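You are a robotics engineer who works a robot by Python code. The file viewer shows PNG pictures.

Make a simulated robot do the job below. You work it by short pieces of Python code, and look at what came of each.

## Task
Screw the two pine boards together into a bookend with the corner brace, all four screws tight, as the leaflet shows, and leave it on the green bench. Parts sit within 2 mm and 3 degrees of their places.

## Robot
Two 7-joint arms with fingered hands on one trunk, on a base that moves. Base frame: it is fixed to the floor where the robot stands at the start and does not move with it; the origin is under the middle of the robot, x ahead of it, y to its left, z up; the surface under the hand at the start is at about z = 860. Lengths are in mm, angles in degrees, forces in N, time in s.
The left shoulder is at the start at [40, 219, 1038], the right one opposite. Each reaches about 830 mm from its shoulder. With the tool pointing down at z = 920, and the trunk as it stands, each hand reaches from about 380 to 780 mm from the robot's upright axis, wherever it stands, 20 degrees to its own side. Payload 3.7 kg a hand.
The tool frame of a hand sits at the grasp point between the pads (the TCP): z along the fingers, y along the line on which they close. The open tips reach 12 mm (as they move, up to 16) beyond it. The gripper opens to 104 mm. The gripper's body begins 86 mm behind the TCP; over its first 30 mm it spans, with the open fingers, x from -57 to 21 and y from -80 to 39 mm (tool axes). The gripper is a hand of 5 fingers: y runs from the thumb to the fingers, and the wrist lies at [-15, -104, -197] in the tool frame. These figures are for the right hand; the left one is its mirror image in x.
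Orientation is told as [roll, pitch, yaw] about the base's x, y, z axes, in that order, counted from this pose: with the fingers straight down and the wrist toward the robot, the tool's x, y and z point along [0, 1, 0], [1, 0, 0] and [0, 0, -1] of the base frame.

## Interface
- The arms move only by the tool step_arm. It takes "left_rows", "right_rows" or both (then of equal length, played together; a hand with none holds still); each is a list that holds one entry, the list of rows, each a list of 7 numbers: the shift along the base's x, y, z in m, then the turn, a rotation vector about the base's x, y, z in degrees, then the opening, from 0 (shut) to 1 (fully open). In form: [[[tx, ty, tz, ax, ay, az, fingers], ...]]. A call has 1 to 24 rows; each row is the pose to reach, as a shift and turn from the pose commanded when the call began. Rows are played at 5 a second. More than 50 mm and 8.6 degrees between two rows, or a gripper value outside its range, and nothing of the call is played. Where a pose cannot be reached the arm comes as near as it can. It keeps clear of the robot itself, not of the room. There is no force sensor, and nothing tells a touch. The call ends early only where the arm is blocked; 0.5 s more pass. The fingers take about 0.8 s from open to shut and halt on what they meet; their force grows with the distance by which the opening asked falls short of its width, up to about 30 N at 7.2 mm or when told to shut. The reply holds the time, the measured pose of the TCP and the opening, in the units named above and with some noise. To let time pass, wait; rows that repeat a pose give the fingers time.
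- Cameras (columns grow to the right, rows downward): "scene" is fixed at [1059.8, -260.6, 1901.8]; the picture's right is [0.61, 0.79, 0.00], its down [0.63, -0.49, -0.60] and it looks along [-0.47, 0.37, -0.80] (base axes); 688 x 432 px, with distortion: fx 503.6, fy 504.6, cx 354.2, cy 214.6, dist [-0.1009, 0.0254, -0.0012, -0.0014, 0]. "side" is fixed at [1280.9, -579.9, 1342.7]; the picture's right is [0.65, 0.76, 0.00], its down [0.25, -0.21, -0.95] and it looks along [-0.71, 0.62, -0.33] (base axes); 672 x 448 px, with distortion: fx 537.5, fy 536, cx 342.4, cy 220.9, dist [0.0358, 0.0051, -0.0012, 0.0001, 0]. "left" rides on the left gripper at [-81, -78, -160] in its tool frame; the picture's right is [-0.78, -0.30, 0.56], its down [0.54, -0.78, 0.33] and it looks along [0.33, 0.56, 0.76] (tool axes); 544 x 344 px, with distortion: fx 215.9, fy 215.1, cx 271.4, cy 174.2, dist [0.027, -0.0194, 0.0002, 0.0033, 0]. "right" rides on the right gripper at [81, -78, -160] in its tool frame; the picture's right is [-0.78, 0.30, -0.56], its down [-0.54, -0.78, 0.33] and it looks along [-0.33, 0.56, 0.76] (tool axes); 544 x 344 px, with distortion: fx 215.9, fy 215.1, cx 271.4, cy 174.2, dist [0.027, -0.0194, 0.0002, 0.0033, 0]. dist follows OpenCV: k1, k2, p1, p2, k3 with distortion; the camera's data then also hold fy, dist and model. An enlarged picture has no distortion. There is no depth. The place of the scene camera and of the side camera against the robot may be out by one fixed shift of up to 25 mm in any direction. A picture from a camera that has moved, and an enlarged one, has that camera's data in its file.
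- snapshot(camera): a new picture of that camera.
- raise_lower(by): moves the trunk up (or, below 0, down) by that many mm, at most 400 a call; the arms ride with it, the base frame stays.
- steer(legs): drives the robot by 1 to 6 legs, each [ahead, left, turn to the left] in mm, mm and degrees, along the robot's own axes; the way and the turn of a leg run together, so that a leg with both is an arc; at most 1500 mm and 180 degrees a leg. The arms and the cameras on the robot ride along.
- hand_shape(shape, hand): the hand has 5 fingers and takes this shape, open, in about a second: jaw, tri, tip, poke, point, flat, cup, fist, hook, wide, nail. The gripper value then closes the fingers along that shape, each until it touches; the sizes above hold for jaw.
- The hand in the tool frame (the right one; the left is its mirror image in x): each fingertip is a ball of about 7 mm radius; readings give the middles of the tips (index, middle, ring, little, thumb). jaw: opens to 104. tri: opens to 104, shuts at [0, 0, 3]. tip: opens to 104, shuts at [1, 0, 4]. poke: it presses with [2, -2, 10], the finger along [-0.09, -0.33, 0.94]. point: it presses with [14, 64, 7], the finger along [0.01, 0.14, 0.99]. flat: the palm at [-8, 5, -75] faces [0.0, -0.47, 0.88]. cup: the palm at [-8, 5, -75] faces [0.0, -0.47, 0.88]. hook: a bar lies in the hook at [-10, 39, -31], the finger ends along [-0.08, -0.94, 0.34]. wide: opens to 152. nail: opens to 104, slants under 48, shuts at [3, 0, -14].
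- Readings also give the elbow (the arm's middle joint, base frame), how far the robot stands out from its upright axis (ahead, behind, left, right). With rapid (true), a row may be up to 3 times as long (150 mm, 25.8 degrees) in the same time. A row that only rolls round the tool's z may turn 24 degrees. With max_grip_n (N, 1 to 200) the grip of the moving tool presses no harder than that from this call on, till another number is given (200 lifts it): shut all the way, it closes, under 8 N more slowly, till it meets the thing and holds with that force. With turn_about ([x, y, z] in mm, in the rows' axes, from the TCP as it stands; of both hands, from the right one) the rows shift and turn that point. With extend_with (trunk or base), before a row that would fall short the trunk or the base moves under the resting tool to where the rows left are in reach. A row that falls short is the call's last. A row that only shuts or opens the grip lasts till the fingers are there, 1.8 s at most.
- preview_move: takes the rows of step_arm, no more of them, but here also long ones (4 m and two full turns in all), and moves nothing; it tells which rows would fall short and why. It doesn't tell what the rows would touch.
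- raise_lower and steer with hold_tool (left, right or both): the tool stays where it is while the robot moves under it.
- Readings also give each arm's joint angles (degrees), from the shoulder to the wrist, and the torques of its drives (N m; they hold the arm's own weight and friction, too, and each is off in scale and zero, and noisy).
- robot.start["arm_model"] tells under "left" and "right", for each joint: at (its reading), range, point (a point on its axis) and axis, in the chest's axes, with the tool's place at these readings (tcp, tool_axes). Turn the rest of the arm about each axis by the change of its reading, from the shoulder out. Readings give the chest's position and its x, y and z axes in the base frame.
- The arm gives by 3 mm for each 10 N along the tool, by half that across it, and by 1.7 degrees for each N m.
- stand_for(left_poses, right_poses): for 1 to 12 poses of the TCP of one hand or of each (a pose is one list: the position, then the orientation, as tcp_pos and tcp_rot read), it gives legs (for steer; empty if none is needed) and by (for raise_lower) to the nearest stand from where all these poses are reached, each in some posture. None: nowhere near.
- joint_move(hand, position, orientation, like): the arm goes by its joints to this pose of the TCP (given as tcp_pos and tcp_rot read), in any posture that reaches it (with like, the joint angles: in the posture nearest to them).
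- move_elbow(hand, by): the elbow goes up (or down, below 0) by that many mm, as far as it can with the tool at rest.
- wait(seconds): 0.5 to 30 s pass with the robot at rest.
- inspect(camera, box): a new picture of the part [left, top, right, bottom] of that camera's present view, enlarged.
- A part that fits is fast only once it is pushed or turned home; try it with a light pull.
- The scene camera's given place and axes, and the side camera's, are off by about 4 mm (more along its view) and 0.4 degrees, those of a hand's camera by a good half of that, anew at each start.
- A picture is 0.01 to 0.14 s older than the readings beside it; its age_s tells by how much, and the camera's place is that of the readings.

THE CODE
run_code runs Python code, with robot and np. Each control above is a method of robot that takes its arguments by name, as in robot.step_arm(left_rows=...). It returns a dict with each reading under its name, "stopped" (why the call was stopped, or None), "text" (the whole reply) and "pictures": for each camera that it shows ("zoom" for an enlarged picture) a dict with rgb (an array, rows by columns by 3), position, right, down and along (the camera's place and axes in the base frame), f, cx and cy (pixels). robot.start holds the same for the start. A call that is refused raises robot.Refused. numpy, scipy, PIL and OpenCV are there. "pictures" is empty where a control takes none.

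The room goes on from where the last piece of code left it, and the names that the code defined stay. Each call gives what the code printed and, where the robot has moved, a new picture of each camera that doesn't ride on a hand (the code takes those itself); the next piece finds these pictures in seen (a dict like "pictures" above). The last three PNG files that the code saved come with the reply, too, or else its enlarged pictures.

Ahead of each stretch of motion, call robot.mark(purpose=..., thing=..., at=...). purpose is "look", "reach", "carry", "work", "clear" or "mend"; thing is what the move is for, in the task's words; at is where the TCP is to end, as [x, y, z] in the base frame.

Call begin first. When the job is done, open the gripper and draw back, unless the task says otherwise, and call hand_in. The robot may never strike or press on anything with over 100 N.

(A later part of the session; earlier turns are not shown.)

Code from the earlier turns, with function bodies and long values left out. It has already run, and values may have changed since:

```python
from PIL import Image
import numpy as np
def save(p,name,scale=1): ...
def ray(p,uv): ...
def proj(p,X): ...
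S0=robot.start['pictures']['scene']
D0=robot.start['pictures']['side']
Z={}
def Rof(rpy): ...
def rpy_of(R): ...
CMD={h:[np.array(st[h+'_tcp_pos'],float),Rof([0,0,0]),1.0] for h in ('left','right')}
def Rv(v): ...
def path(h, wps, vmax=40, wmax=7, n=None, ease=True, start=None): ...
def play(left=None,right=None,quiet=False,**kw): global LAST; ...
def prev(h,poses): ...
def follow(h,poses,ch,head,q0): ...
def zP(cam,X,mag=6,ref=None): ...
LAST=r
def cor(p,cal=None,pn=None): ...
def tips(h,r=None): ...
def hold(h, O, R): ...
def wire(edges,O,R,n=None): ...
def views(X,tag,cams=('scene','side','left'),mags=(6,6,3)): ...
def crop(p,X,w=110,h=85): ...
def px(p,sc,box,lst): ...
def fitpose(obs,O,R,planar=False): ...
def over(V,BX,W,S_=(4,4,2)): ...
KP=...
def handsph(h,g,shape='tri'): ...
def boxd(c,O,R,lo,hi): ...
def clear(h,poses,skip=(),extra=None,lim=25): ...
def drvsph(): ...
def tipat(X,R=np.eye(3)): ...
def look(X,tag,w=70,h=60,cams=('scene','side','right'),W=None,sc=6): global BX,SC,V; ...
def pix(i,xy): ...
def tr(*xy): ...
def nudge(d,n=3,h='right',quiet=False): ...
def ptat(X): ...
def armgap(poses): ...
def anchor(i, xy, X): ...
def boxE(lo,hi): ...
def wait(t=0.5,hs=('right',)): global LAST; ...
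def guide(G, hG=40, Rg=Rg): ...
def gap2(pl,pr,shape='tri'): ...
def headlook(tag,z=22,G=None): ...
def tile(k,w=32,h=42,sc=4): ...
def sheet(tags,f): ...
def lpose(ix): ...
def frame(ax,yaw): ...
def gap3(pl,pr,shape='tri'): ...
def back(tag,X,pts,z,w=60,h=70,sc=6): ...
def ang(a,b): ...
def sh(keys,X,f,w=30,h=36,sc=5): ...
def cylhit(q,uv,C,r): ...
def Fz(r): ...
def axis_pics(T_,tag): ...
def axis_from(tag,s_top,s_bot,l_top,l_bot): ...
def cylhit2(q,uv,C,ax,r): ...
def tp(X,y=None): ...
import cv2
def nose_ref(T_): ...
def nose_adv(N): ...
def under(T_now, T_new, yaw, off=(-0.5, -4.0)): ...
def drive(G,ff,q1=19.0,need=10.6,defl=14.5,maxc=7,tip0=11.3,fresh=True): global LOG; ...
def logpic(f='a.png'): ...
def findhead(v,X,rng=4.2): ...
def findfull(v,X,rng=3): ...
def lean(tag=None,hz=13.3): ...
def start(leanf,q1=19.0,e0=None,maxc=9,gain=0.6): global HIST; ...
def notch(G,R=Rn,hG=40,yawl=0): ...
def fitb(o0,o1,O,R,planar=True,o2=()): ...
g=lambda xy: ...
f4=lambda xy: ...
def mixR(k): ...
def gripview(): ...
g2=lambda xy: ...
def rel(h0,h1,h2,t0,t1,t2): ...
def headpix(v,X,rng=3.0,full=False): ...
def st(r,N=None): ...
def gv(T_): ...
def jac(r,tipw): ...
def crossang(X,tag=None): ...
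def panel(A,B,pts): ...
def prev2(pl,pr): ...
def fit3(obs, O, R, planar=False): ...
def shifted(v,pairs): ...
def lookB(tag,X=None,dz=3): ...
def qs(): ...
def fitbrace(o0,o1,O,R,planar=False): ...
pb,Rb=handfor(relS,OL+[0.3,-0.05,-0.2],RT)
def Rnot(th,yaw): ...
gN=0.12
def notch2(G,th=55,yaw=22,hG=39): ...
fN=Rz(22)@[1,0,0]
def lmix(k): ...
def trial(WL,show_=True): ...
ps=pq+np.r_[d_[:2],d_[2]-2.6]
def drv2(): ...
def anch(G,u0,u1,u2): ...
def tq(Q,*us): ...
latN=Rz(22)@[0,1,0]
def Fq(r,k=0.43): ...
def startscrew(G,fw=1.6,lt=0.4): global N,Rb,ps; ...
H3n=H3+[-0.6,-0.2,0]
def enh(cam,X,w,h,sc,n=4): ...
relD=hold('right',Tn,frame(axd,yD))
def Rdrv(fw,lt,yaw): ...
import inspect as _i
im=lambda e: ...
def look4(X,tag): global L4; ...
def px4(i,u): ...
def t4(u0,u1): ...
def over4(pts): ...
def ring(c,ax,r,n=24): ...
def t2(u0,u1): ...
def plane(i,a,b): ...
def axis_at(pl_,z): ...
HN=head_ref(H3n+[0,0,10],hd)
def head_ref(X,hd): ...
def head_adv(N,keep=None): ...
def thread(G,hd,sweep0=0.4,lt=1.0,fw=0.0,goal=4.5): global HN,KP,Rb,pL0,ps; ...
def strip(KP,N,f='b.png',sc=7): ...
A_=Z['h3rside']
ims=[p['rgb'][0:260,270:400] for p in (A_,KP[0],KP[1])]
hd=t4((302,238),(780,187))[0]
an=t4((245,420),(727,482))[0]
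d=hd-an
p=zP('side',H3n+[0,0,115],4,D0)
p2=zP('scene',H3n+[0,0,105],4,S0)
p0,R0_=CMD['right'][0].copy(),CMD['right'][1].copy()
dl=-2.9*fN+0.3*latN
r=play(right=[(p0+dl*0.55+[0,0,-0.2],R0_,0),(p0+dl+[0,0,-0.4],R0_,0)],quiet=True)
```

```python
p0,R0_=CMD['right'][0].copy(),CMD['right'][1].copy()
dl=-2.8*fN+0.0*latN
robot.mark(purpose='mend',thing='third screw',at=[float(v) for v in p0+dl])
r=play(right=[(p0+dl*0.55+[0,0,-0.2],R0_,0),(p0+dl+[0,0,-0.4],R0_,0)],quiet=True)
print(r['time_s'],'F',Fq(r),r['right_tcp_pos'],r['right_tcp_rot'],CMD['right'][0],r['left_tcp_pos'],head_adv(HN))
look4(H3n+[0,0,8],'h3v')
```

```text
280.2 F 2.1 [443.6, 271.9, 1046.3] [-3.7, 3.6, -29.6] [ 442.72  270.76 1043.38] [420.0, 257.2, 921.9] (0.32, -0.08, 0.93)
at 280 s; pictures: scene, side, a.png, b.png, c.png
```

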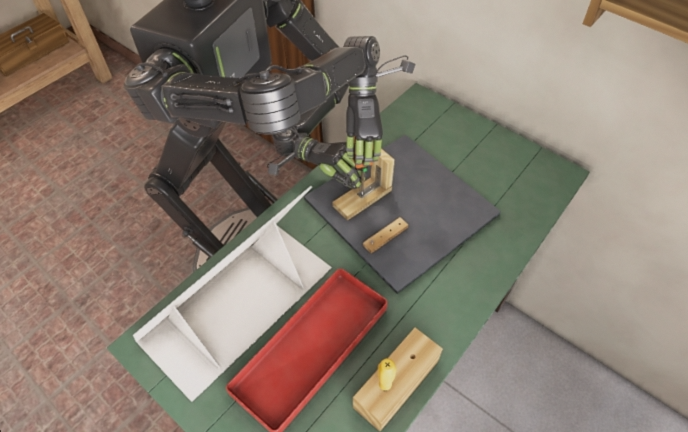

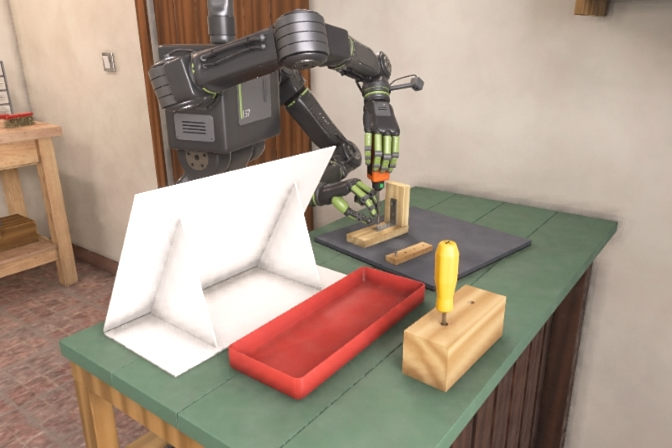

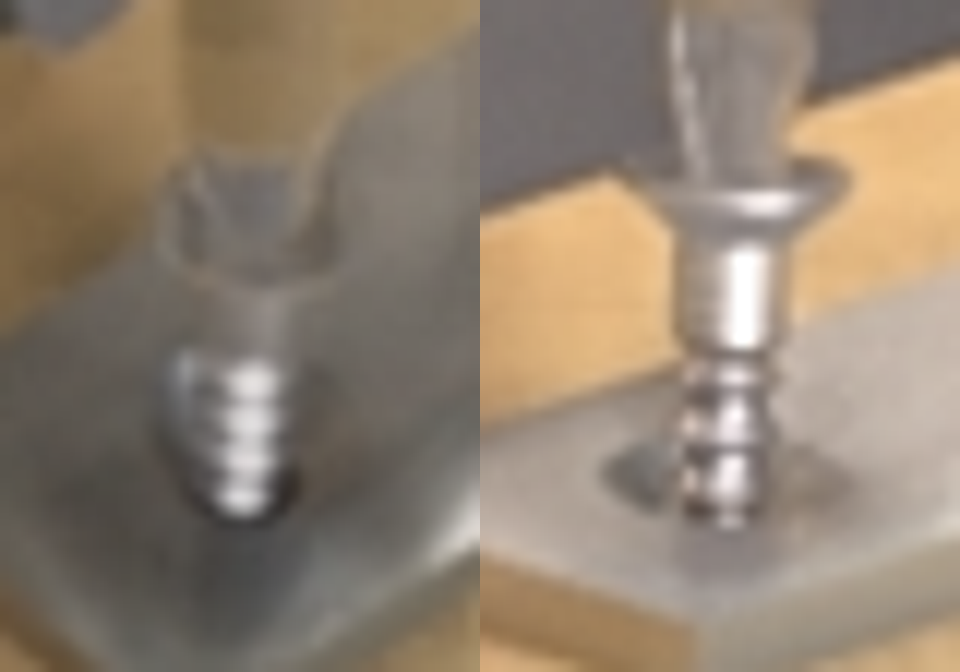

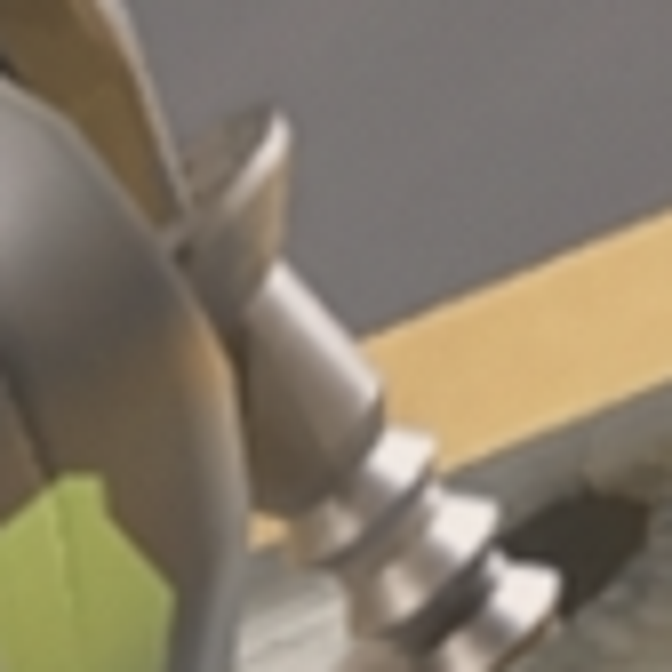

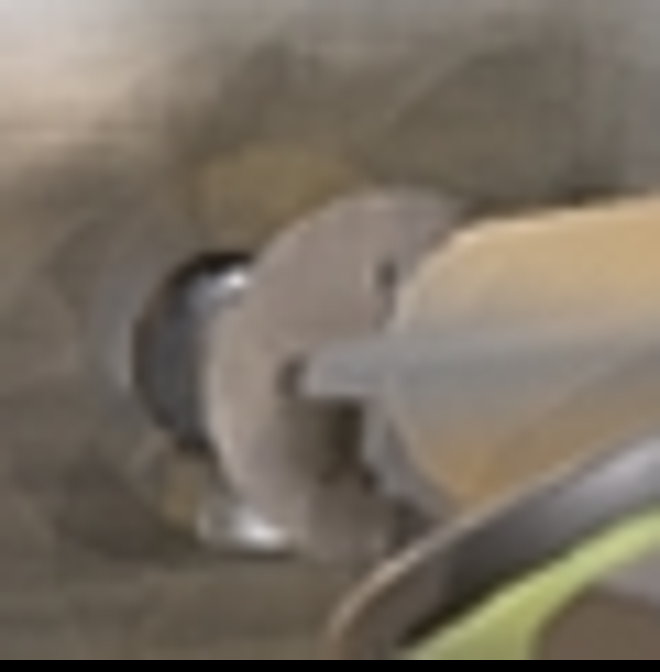

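```python
hd=t4((258,207),(737,176))[0]; an=t4((245,420),(725,482))[0]; d=hd-an; print(hd,an,d,'fwd',d@fN,'lat',d@latN)
print(LAST['left_joint torques'],LAST['right_joint torques'],LAST['right_fingertips'])
look(np.array([428,262,940.]),'h3w',w=65,h=75,cams=('scene','side','right'),sc=6)
```

```text
[434.81 264.95 903.48] [435.63 263.9  893.17] [-0.81  1.05 10.3 ] fwd -0.359861361550337 lat 1.2773972733232115
[6.71, -2.81, 3.69, 4.26, -0.9, 0.11, -0.05] [14.86, 0.74, 5.41, -0.46, 0.3, 0.45, -0.17] [[8.1, 21.8, 4.0], [-10.6, 24.9, 3.2], [-26.8, 28.8, 0.2], [-42.7, 20.8, -11.9], [-6.7, -27.2, 1.6]]
at 280 s; pictures: a.png, b.png, c.png
```

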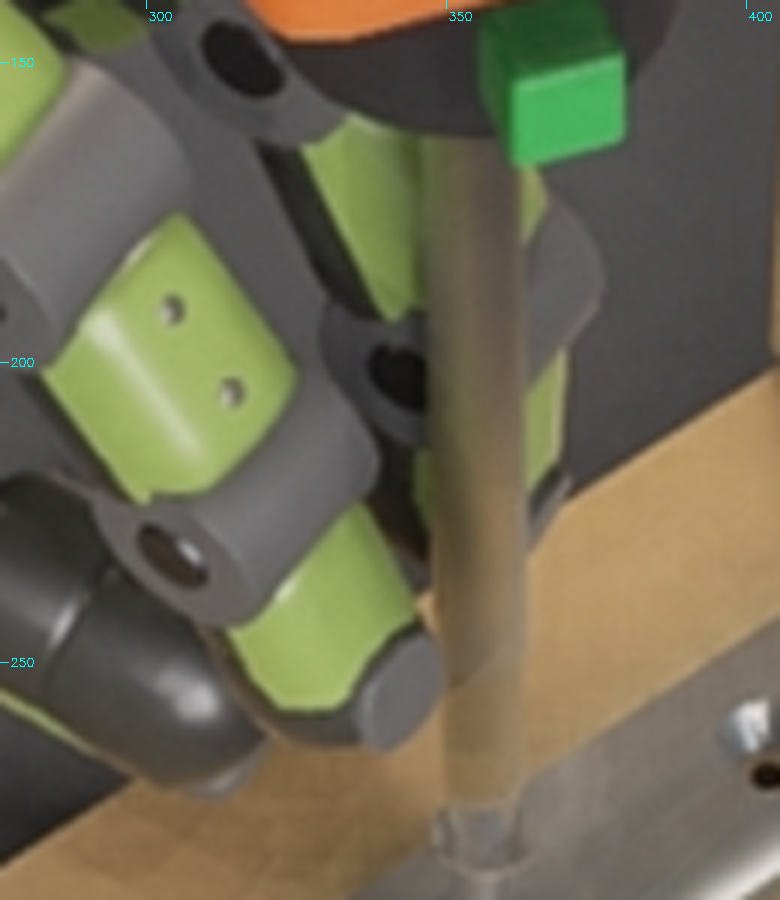

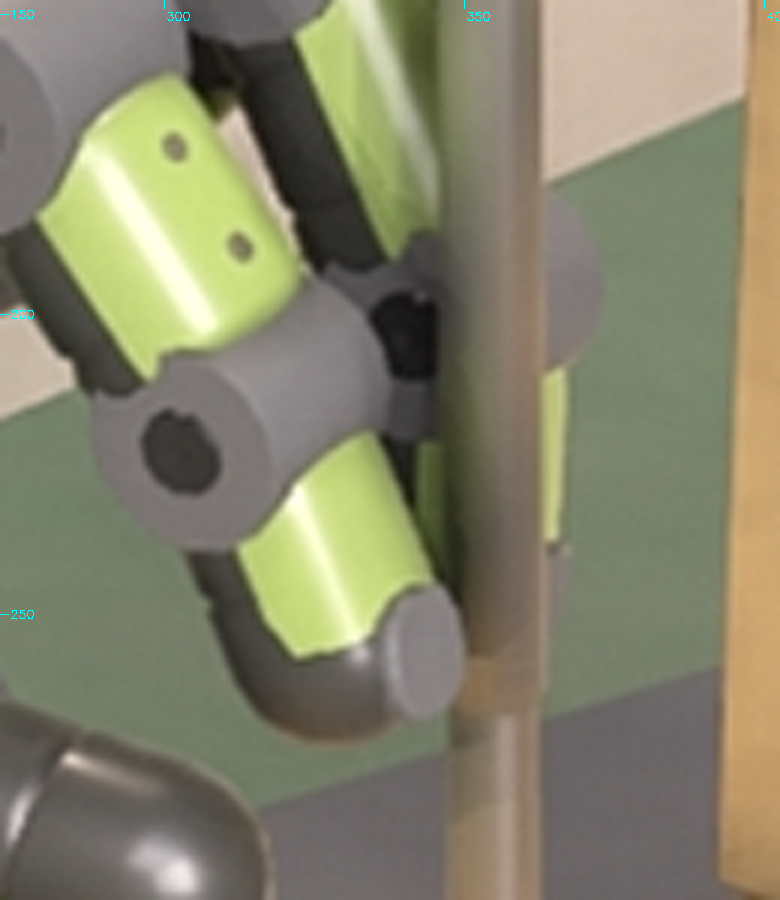

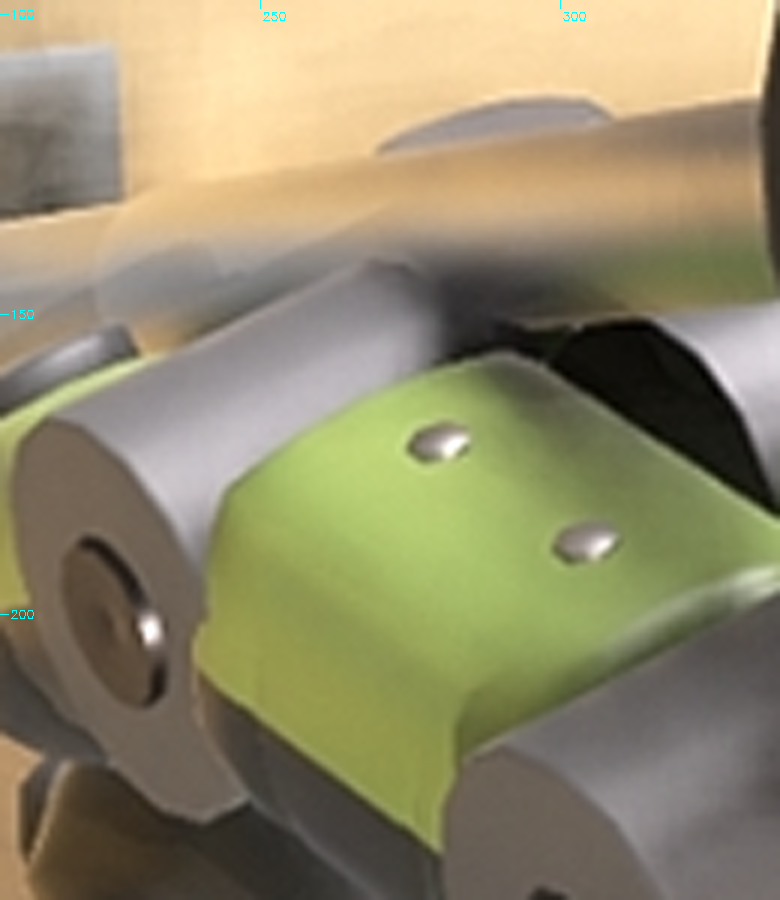

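```python
robot.mark(purpose='work',thing='third screw',at=[float(v) for v in CMD['right'][0]+[0,0,-5]])
CMD['right'][0]=CMD['right'][0].copy()
ok=thread(H3n,hd,sweep0=0.0,lt=0.2,fw=2.0,goal=5.0)
print(LAST['right_tcp_pos'],LAST['right_tcp_rot'],LAST['right_fingertips'])
look4(H3n+[0,0,8],'h3x'); strip(KP,HN)
```

```text
281.5 F 25.7 du,dz,score 1.06 2.02 0.72 z 14.3 s 0.0
282.8 F 26.1 du,dz,score -0.7 0.5 0.89 z 16.32 s 0.0
284.1 F 26.3 du,dz,score -0.69 7.95 0.49 z 17.12 s 0.5
285.3 F 12.8 (1.68, 1.94, 0.6) True
[441.0, 271.4, 1045.2] [-4.2, 3.8, -29.6] [[7.8, 21.9, 3.9], [-10.6, 24.9, 3.2], [-28.0, 27.4, -1.0], [-42.7, 20.8, -11.9], [-6.8, -27.2, 1.6]]
at 287 s; pictures: scene, side, a.png, c.png, b.png
```

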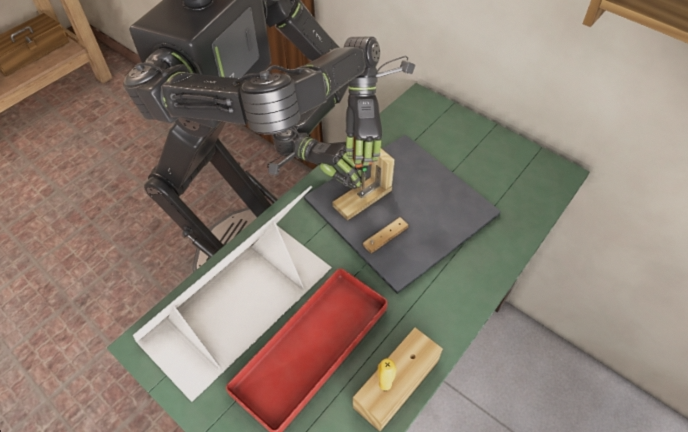

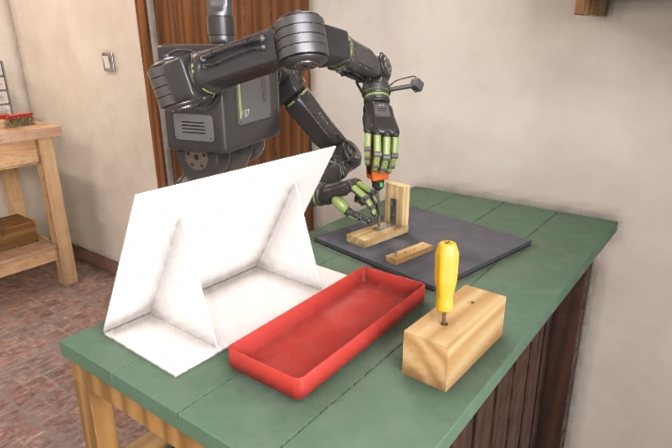

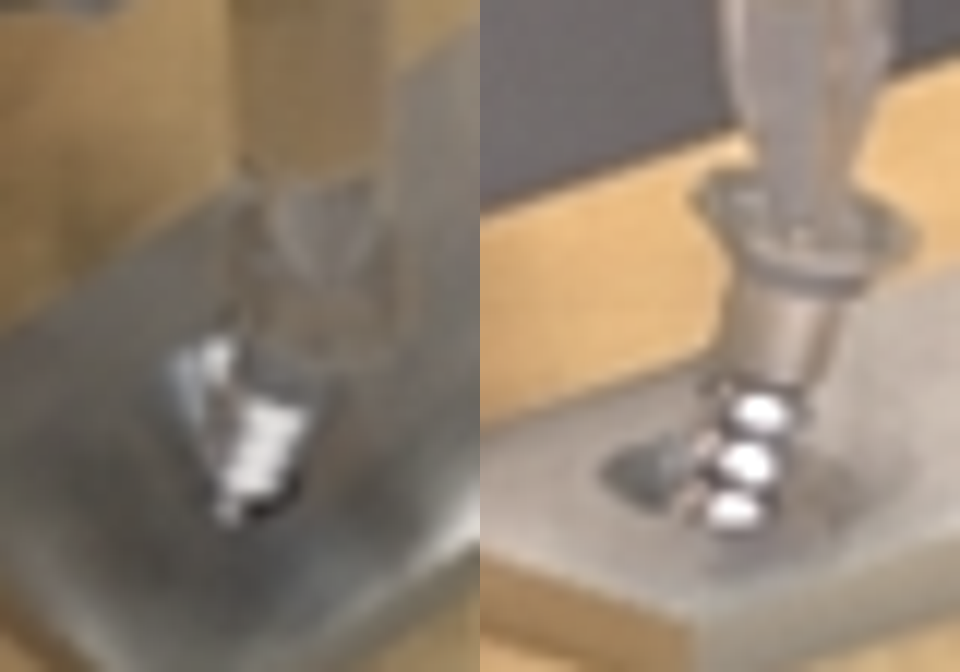

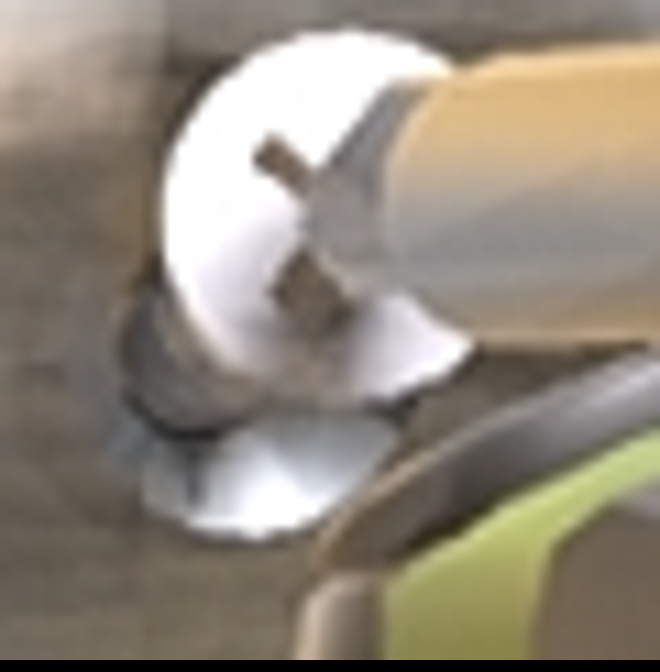

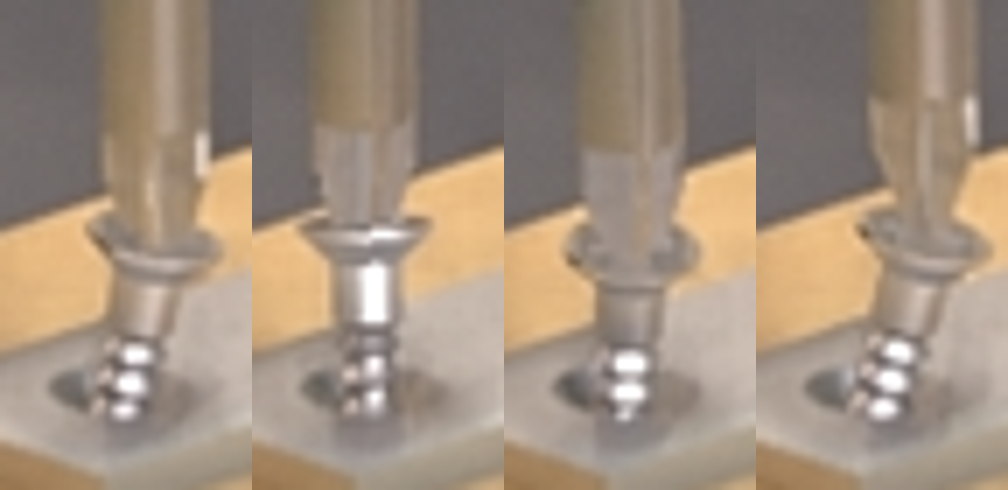

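```python
robot.mark(purpose='mend',thing='third screw',at=[float(v) for v in ps+[0,0,0.5]])
r=play(right=[(ps-0.6*fN+[0,0,-3],Rb,0),(ps-0.8*fN+[0,0,0.5],Rb,0)],quiet=True)
print(r['time_s'],'F',Fq(r),r['right_tcp_pos'],r['right_tcp_rot'],CMD['right'][0],r['left_tcp_pos'],head_adv(HN))
look4(H3n+[0,0,8],'h3y')
```

```text
288.6 F -1.5 [441.2, 271.3, 1046.2] [-4.1, 3.9, -29.6] [ 441.98  270.46 1043.88] [420.8, 256.9, 921.7] (1.65, 1.28, 0.65)
at 289 s; pictures: scene, side, a.png, b.png, c.png
```

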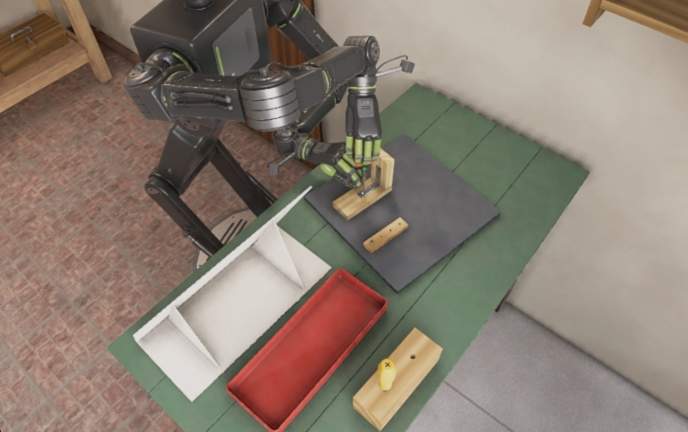

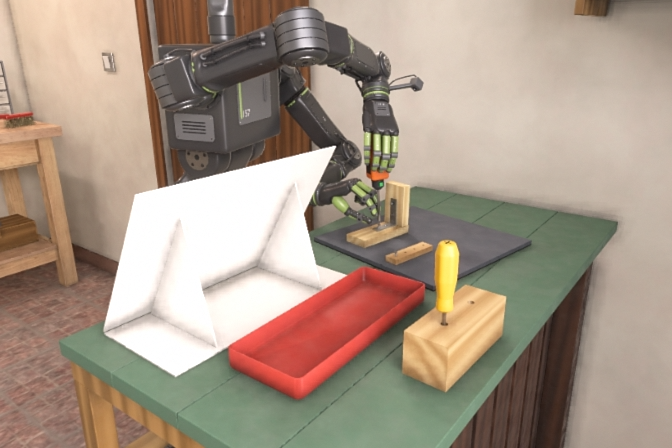

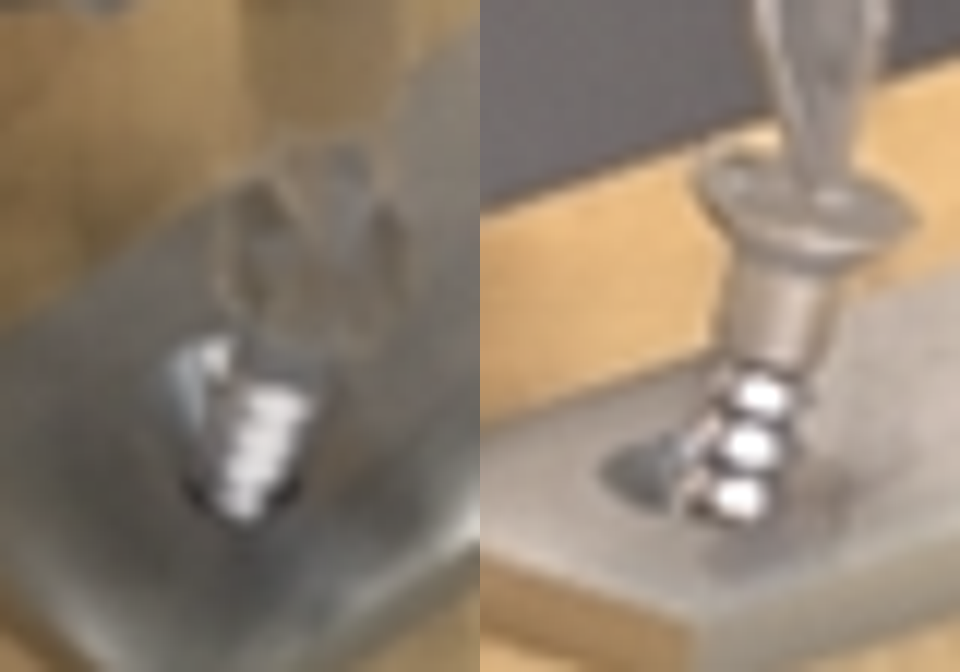

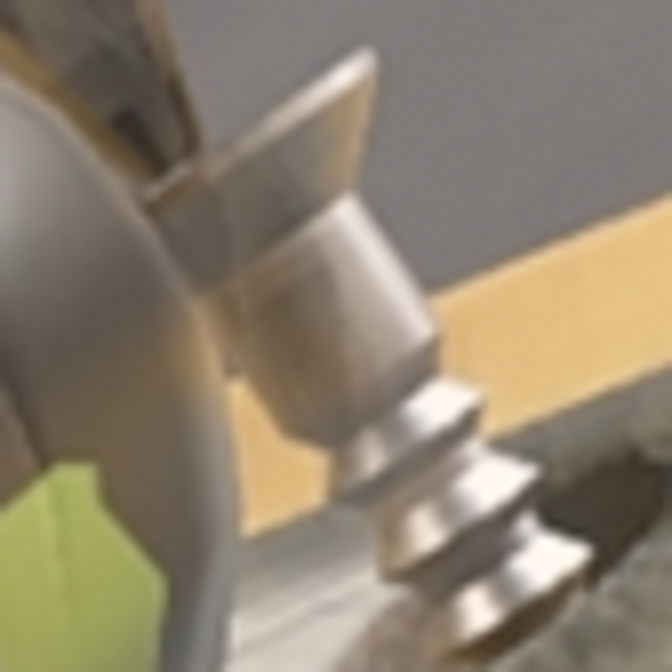

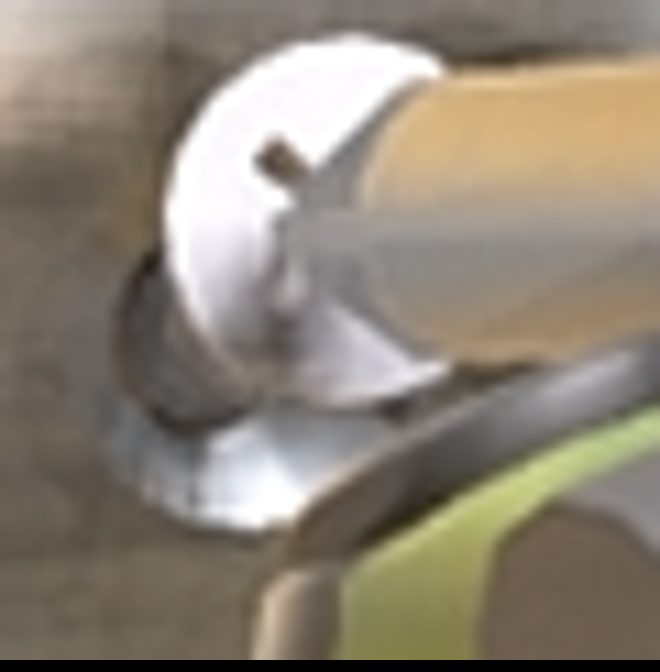

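```python
hd=t4((312,255),(806,203))[0]; an=t4((245,420),(722,482))[0]; d=hd-an; print(hd,an,d,'fwd',d@fN,'lat',d@latN)
GV=[zP('side',H3n+[0,0,75],6,D0),zP('scene',H3n+[0,0,70],6,S0)]
Image.fromarray(GV[0]['rgb'][:,170:500]).resize((660,896),Image.BICUBIC).save('a.png')
Image.fromarray(GV[1]['rgb'][:,180:510]).resize((660,866),Image.BICUBIC).save('b.png')
pl=zP('left',H3n+[0,0,60],3); save(pl,'c.png',2); PL=pl
print(tips('left'))
```

```text
[437.62 265.27 903.22] [435.58 263.88 893.16] [ 2.05  1.39 10.06] fwd 2.4200113949957087 lat 0.5249199473178415
[[433.39 253.44 930.29]
 [428.55 269.38 930.74]
 [364.67 261.6  947.91]
 [356.   269.77 950.67]
 [415.   255.21 908.58]]
at 289 s; pictures: a.png, b.png, c.png
```

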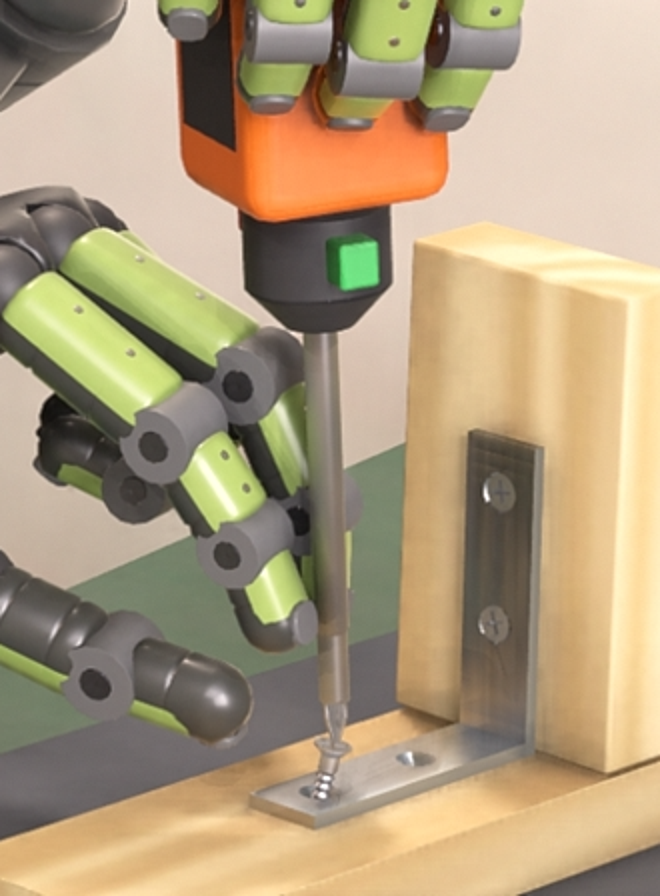

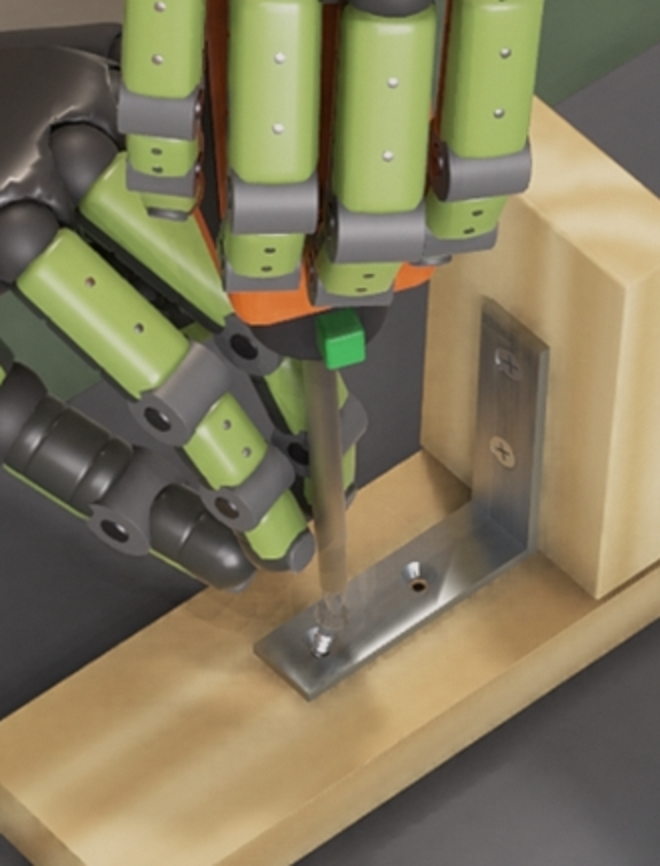

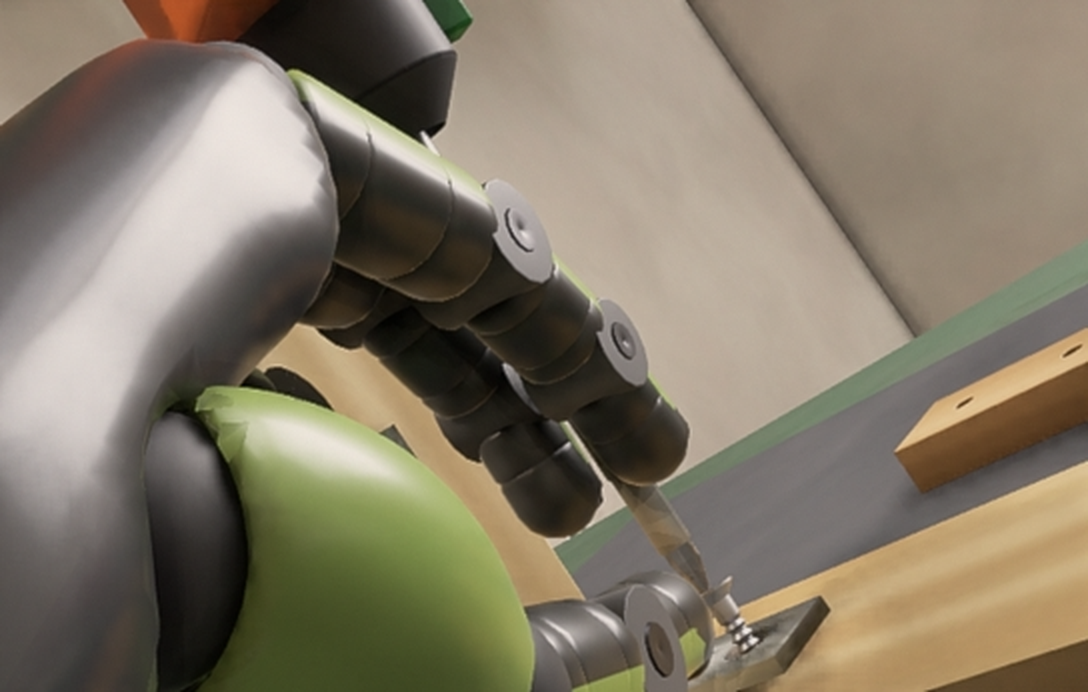

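```python
PR=zP('right',H3n+[0,0,50],5); save(PR,'a.png',2)
look4(H3n+[1,1,16],'h3z')
```

```text
at 289 s; pictures: a.png, b.png, c.png
```

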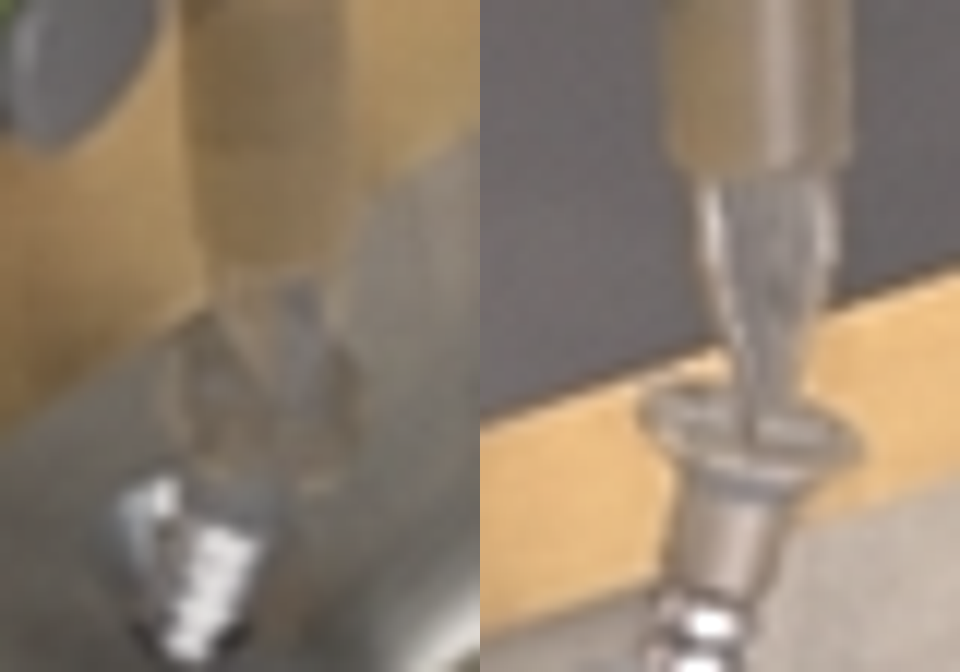

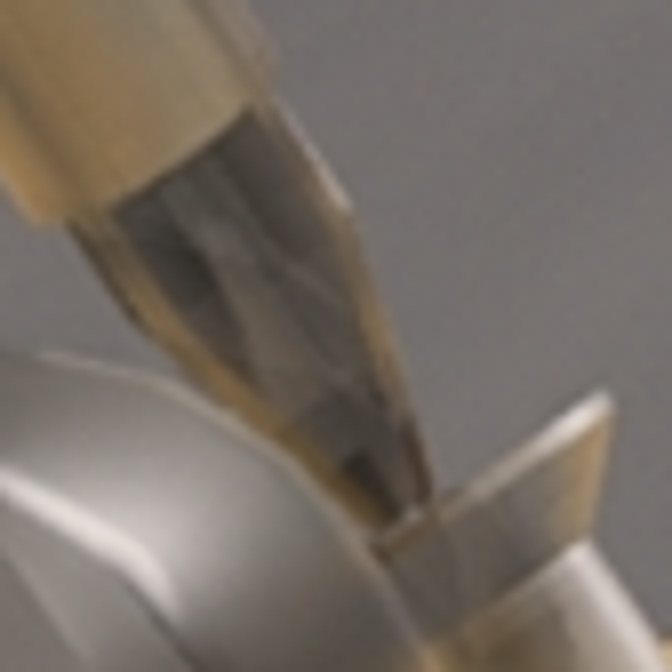

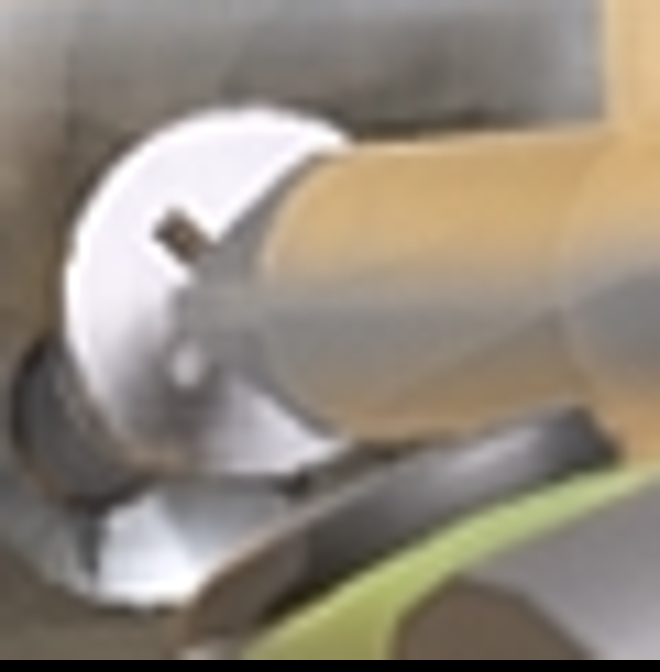

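```python
save(PR,'a.png',2); print(LAST['left_fingertips'])
```

```text
[[-7.9, 13.0, 3.6], [8.7, 14.2, 4.5], [25.2, -7.4, -56.3], [36.0, -8.0, -62.0], [0.6, -14.2, 2.6]]
at 289 s; pictures: a.png
```

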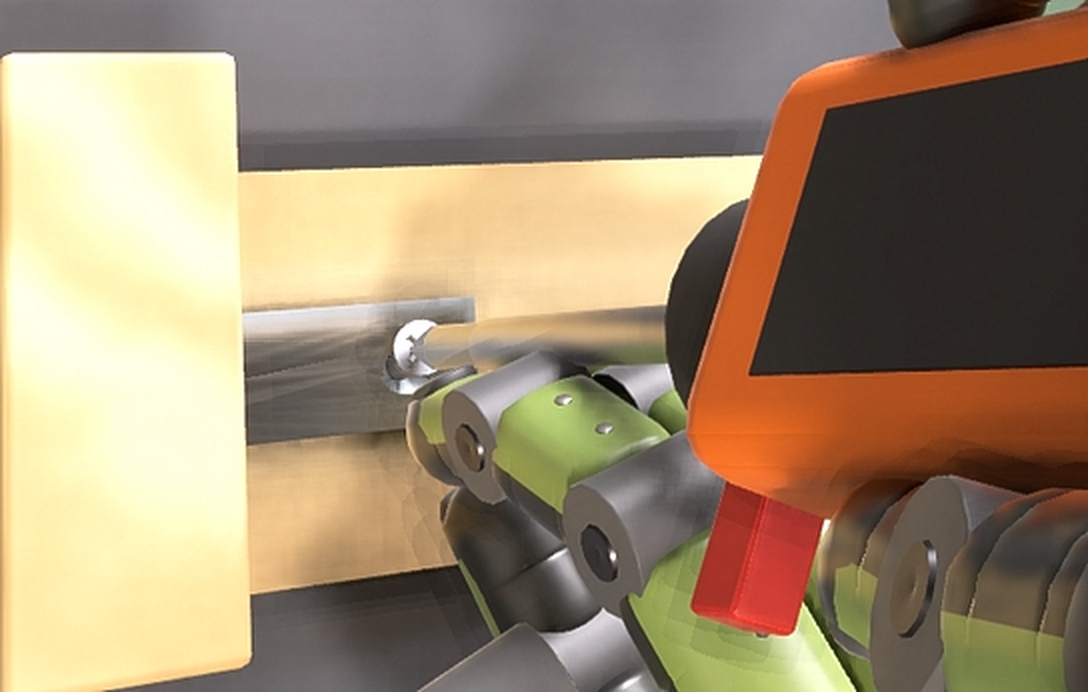

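```python
def pln(p,a,b):
    o,d1=ray(cor(p),a); o,d2=ray(cor(p),b); n=np.cross(d1,d2); return o,n/np.linalg.norm(n)
h2=lambda u,x0=0:((u[0]+0.5)/2-0.5+x0,(u[1]+0.5)/2-0.5)
pS=pln(GV[0],h2((320.5,335),170),h2((335,700),170)); pRr=pln(PR,h2((450,345)),h2((665,336))); pC=pln(GV[1],h2((320,365),180),h2((333,590),180))
ax=np.cross(pS[1],pRr[1]); ax=ax/ax[2]; print('axis',ax,'fwd deg',np.degrees(ax@fN),'lat',np.degrees(ax@latN), 'scene resid',np.degrees(pC[1]@ax))
for z in (903.3,931,947): print(axis_at([pS,pRr],z))
tipm=hd+np.array([-0.2,1.1,0.0]); print('tip',tipm)
Rm=Rof(LAST['right_tcp_rot']); pm=np.array(LAST['right_tcp_pos'])
print('tip in measured hand',Rm.T@(tipm-pm),'old relD',relD[0]); print('axis in hand',Rm.T@ax, 'old',relD[1][:,2])
# left re-pose about fingertip midpoint
ft=np.array(LAST['left_fingertips']); mid=(ft[0]+ft[1])/2; print('mid',mid)
for th in (62,65,68):
    RNn=Rnot(th,22); 
    F_=H3n+[0,0,37]-7.5*fN
    pn=F_-RNn@mid
    print(th,pn,'thumb',pn+RNn@ft[4]); clear('left',[(pn,RNn,gN)],lim=40); o=prev('left',[(pn,RNn,gN)])
```

```text
axis [-0.05 -0.03  1.  ] fwd deg -3.321278446454113 lat -0.7630812850898157 scene resid 0.13504969919100618
[438.93 265.2  903.3 ]
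[437.58 264.25 931.  ]
[436.8  263.71 947.  ]
tip [437.42 266.37 903.22]
tip in measured hand [  4.07   8.88 142.78] old relD [ -4.69   5.07 143.54]
axis in hand [-0.12 -0.09 -0.99] old [-0.07 -0.05 -1.  ]
mid [ 0.4  13.6   4.05]
62 [420.42 256.63 917.31] thumb [416.14 255.55 903.55]
clearance left {'mat': (11.0, 0, [-0.0, -55.0, -85.0]), 'table': (18.7, 0, [-0.0, -55.0, -85.0]), 'short': (37.4, 0, [27.0, 22.0, -42.0]), 'long': (4.9, 0, [-0.0, -14.24, 2.0]), 'brace': (7.7, 0, [-0.0, -14.24, 2.0]), 'brace2': (38.0, 0, [9.0, 13.24, 4.0])}
every row is in reach
left fingertips at the last pose, as now bent (base frame): [[431.0, 253.0, 927.0], [425.0, 269.0, 928.0], [361.0, 260.0, 938.0], [351.0, 268.0, 940.0], [415.0, 256.0, 904.0]]
65 [420.92 256.83 916.8 ] thumb [417.32 256.02 902.83]
clearance left {'mat': (5.1, 0, [-0.0, -55.0, -85.0]), 'table': (12.9, 0, [-0.0, -55.0, -85.0]), 'short': (38.4, 0, [27.0, 22.0, -42.0]), 'long': (4.2, 0, [-0.0, -14.24, 2.0]), 'brace': (6.3, 0, [-0.0, -14.24, 2.0]), 'brace2': (38.0, 0, [9.0, 13.24, 4.0])}
every row is in reach
left fingertips at the last pose, as now bent (base frame): [[431.0, 253.0, 927.0], [425.0, 269.0, 928.0], [360.0, 260.0, 934.0], [351.0, 268.0, 936.0], [417.0, 256.0, 903.0]]
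68 [421.45 257.04 916.32] thumb [418.53 256.51 902.18]
clearance left {'mat': (-0.6, 0, [-0.0, -55.0, -85.0]), 'table': (6.8, 0, [15.0, -55.0, -140.0]), 'short': (39.4, 0, [27.0, 22.0, -42.0]), 'long': (3.5, 0, [-0.0, -14.24, 2.0]), 'brace': (5.0, 0, [-0.0, -14.24, 2.0]), 'brace2': (38.0, 0, [9.0, 13.24, 4.0])}
every row is in reach
left fingertips at the last pose, as now bent (base frame): [[431.0, 253.0, 927.0], [425.0, 269.0, 928.0], [360.0, 260.0, 931.0], [351.0, 268.0, 932.0], [418.0, 256.0, 902.0]]
at 289 s; pictures: scene, side
```

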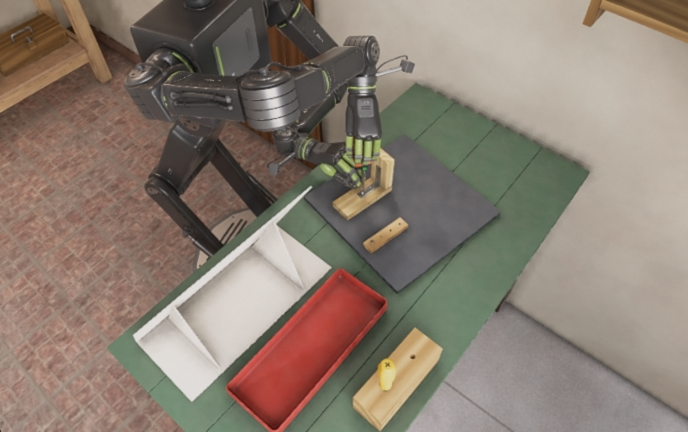

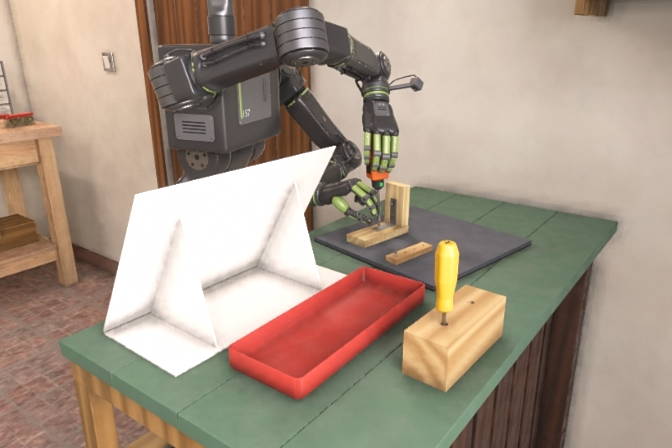

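```python
yawD=-12
relD=hold('right',tipm,frame(ax/np.linalg.norm(ax),yawD)); print(relD[0])
G3=np.array([435.6,263.9,890.4])
Tn=np.array([hd[0],hd[1],tipm[2]-0.7])
wp=[]
for k in (0.25,0.5,0.75,1.0):
    wp.append((*tipat(tipm+(Tn-tipm)*k,Rdrv(-3.3+5.8*k,-0.8-1.2*k,yawD+44*k)),0))
RN3=Rv(-10*fN)@Rnot(62,22)
def vpose(G,f,l,h=37,R=None):
    R=RN3 if R is None else R
    return np.array(G)+[0,0,h]+f*fN+l*latN-R@np.array([0.2,13.6,3.9]),R,gN
rowsR=path('right',wp,vmax=12,wmax=6)
rowsL=path('left',[vpose(G3,-7.0,-0.7)],n=len(rowsR))
print(len(rowsR),rowsR[-1][0],rpy_of(rowsR[-1][1]),rowsL[-1][0],rpy_of(RN3))
clear('left',rowsL,lim=30); clear('right',rowsR,extra=drv2(),lim=30)
prev2(rowsL,rowsR)
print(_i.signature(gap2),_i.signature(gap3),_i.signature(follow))
```

```text
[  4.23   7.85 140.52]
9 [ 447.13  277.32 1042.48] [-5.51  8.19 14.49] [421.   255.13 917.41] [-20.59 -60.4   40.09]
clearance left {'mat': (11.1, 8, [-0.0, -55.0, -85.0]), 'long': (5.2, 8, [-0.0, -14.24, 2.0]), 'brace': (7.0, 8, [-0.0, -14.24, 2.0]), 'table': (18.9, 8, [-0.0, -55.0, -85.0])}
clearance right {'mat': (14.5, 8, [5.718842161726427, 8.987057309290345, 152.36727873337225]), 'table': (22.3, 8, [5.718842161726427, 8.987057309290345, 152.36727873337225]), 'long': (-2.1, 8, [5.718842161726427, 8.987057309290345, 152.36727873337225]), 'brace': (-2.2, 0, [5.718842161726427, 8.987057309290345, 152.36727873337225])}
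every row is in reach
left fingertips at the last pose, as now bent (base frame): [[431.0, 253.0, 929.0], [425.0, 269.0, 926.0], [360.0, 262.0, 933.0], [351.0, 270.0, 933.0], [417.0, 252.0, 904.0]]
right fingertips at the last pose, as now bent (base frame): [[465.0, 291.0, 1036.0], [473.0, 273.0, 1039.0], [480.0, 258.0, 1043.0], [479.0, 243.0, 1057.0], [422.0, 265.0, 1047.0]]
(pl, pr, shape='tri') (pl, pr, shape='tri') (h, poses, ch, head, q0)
at 289 s; pictures: scene, side
```

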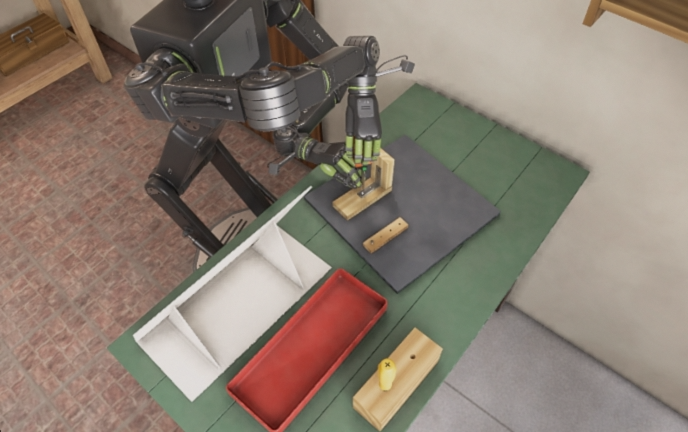

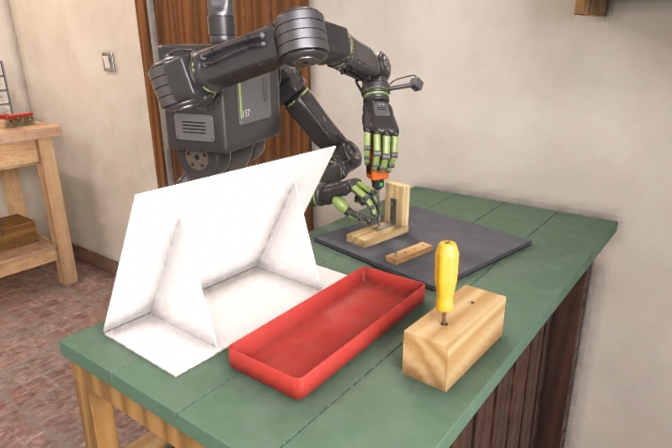

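```python
Rcm=CMD['right'][1]; off=pm-CMD['right'][0]
relM=(Rcm.T@(tipm-pm), relD[1]); print(relM[0],off)
def tipM(X,R,o):
    Rh=R@relM[1].T
    return np.array(X)-Rh@relM[0]-o,Rh
wp=[]
for k in (0.25,0.5,0.75,1.0):
    wp.append((*tipM(tipm+(Tn-tipm)*k,Rdrv(-3.3+5.8*k,-0.8-1.2*k,yawD+44*k),off+k*np.array([-0.4,-0.2,0])),0))
rowsR=path('right',wp,vmax=12,wmax=6); rowsL=path('left',[vpose(G3,-7.0,-0.7)],n=len(rowsR))
print(rowsR[-1][0])
robot.mark(purpose='mend',thing='third screw',at=[float(v) for v in rowsR[-1][0]])
r=play(left=rowsL,right=rowsR,quiet=True)
print(r['time_s'],'F',Fq(r),r['right_tcp_pos'],r['right_tcp_rot'],r['left_tcp_pos'],r['left_tcp_rot'],r['left_joint angles'],r['right_joint angles'])
look4(H3n+[0,0,11],'h4a')
```

```text
[  4.04   9.1  142.77] [-0.78  0.84  2.32]
[ 447.32  276.84 1042.54]
290.8 F 3.0 [445.9, 277.2, 1045.2] [-5.2, 8.1, 14.5] [419.2, 255.7, 918.1] [-20.8, -60.2, 40.3] [34.0, 14.9, -97.9, 102.0, -66.9, -90.8, 106.9] [109.1, 18.7, -105.7, 107.3, -103.1, 86.0, -79.0]
at 291 s; pictures: scene, side, a.png, b.png, c.png
```

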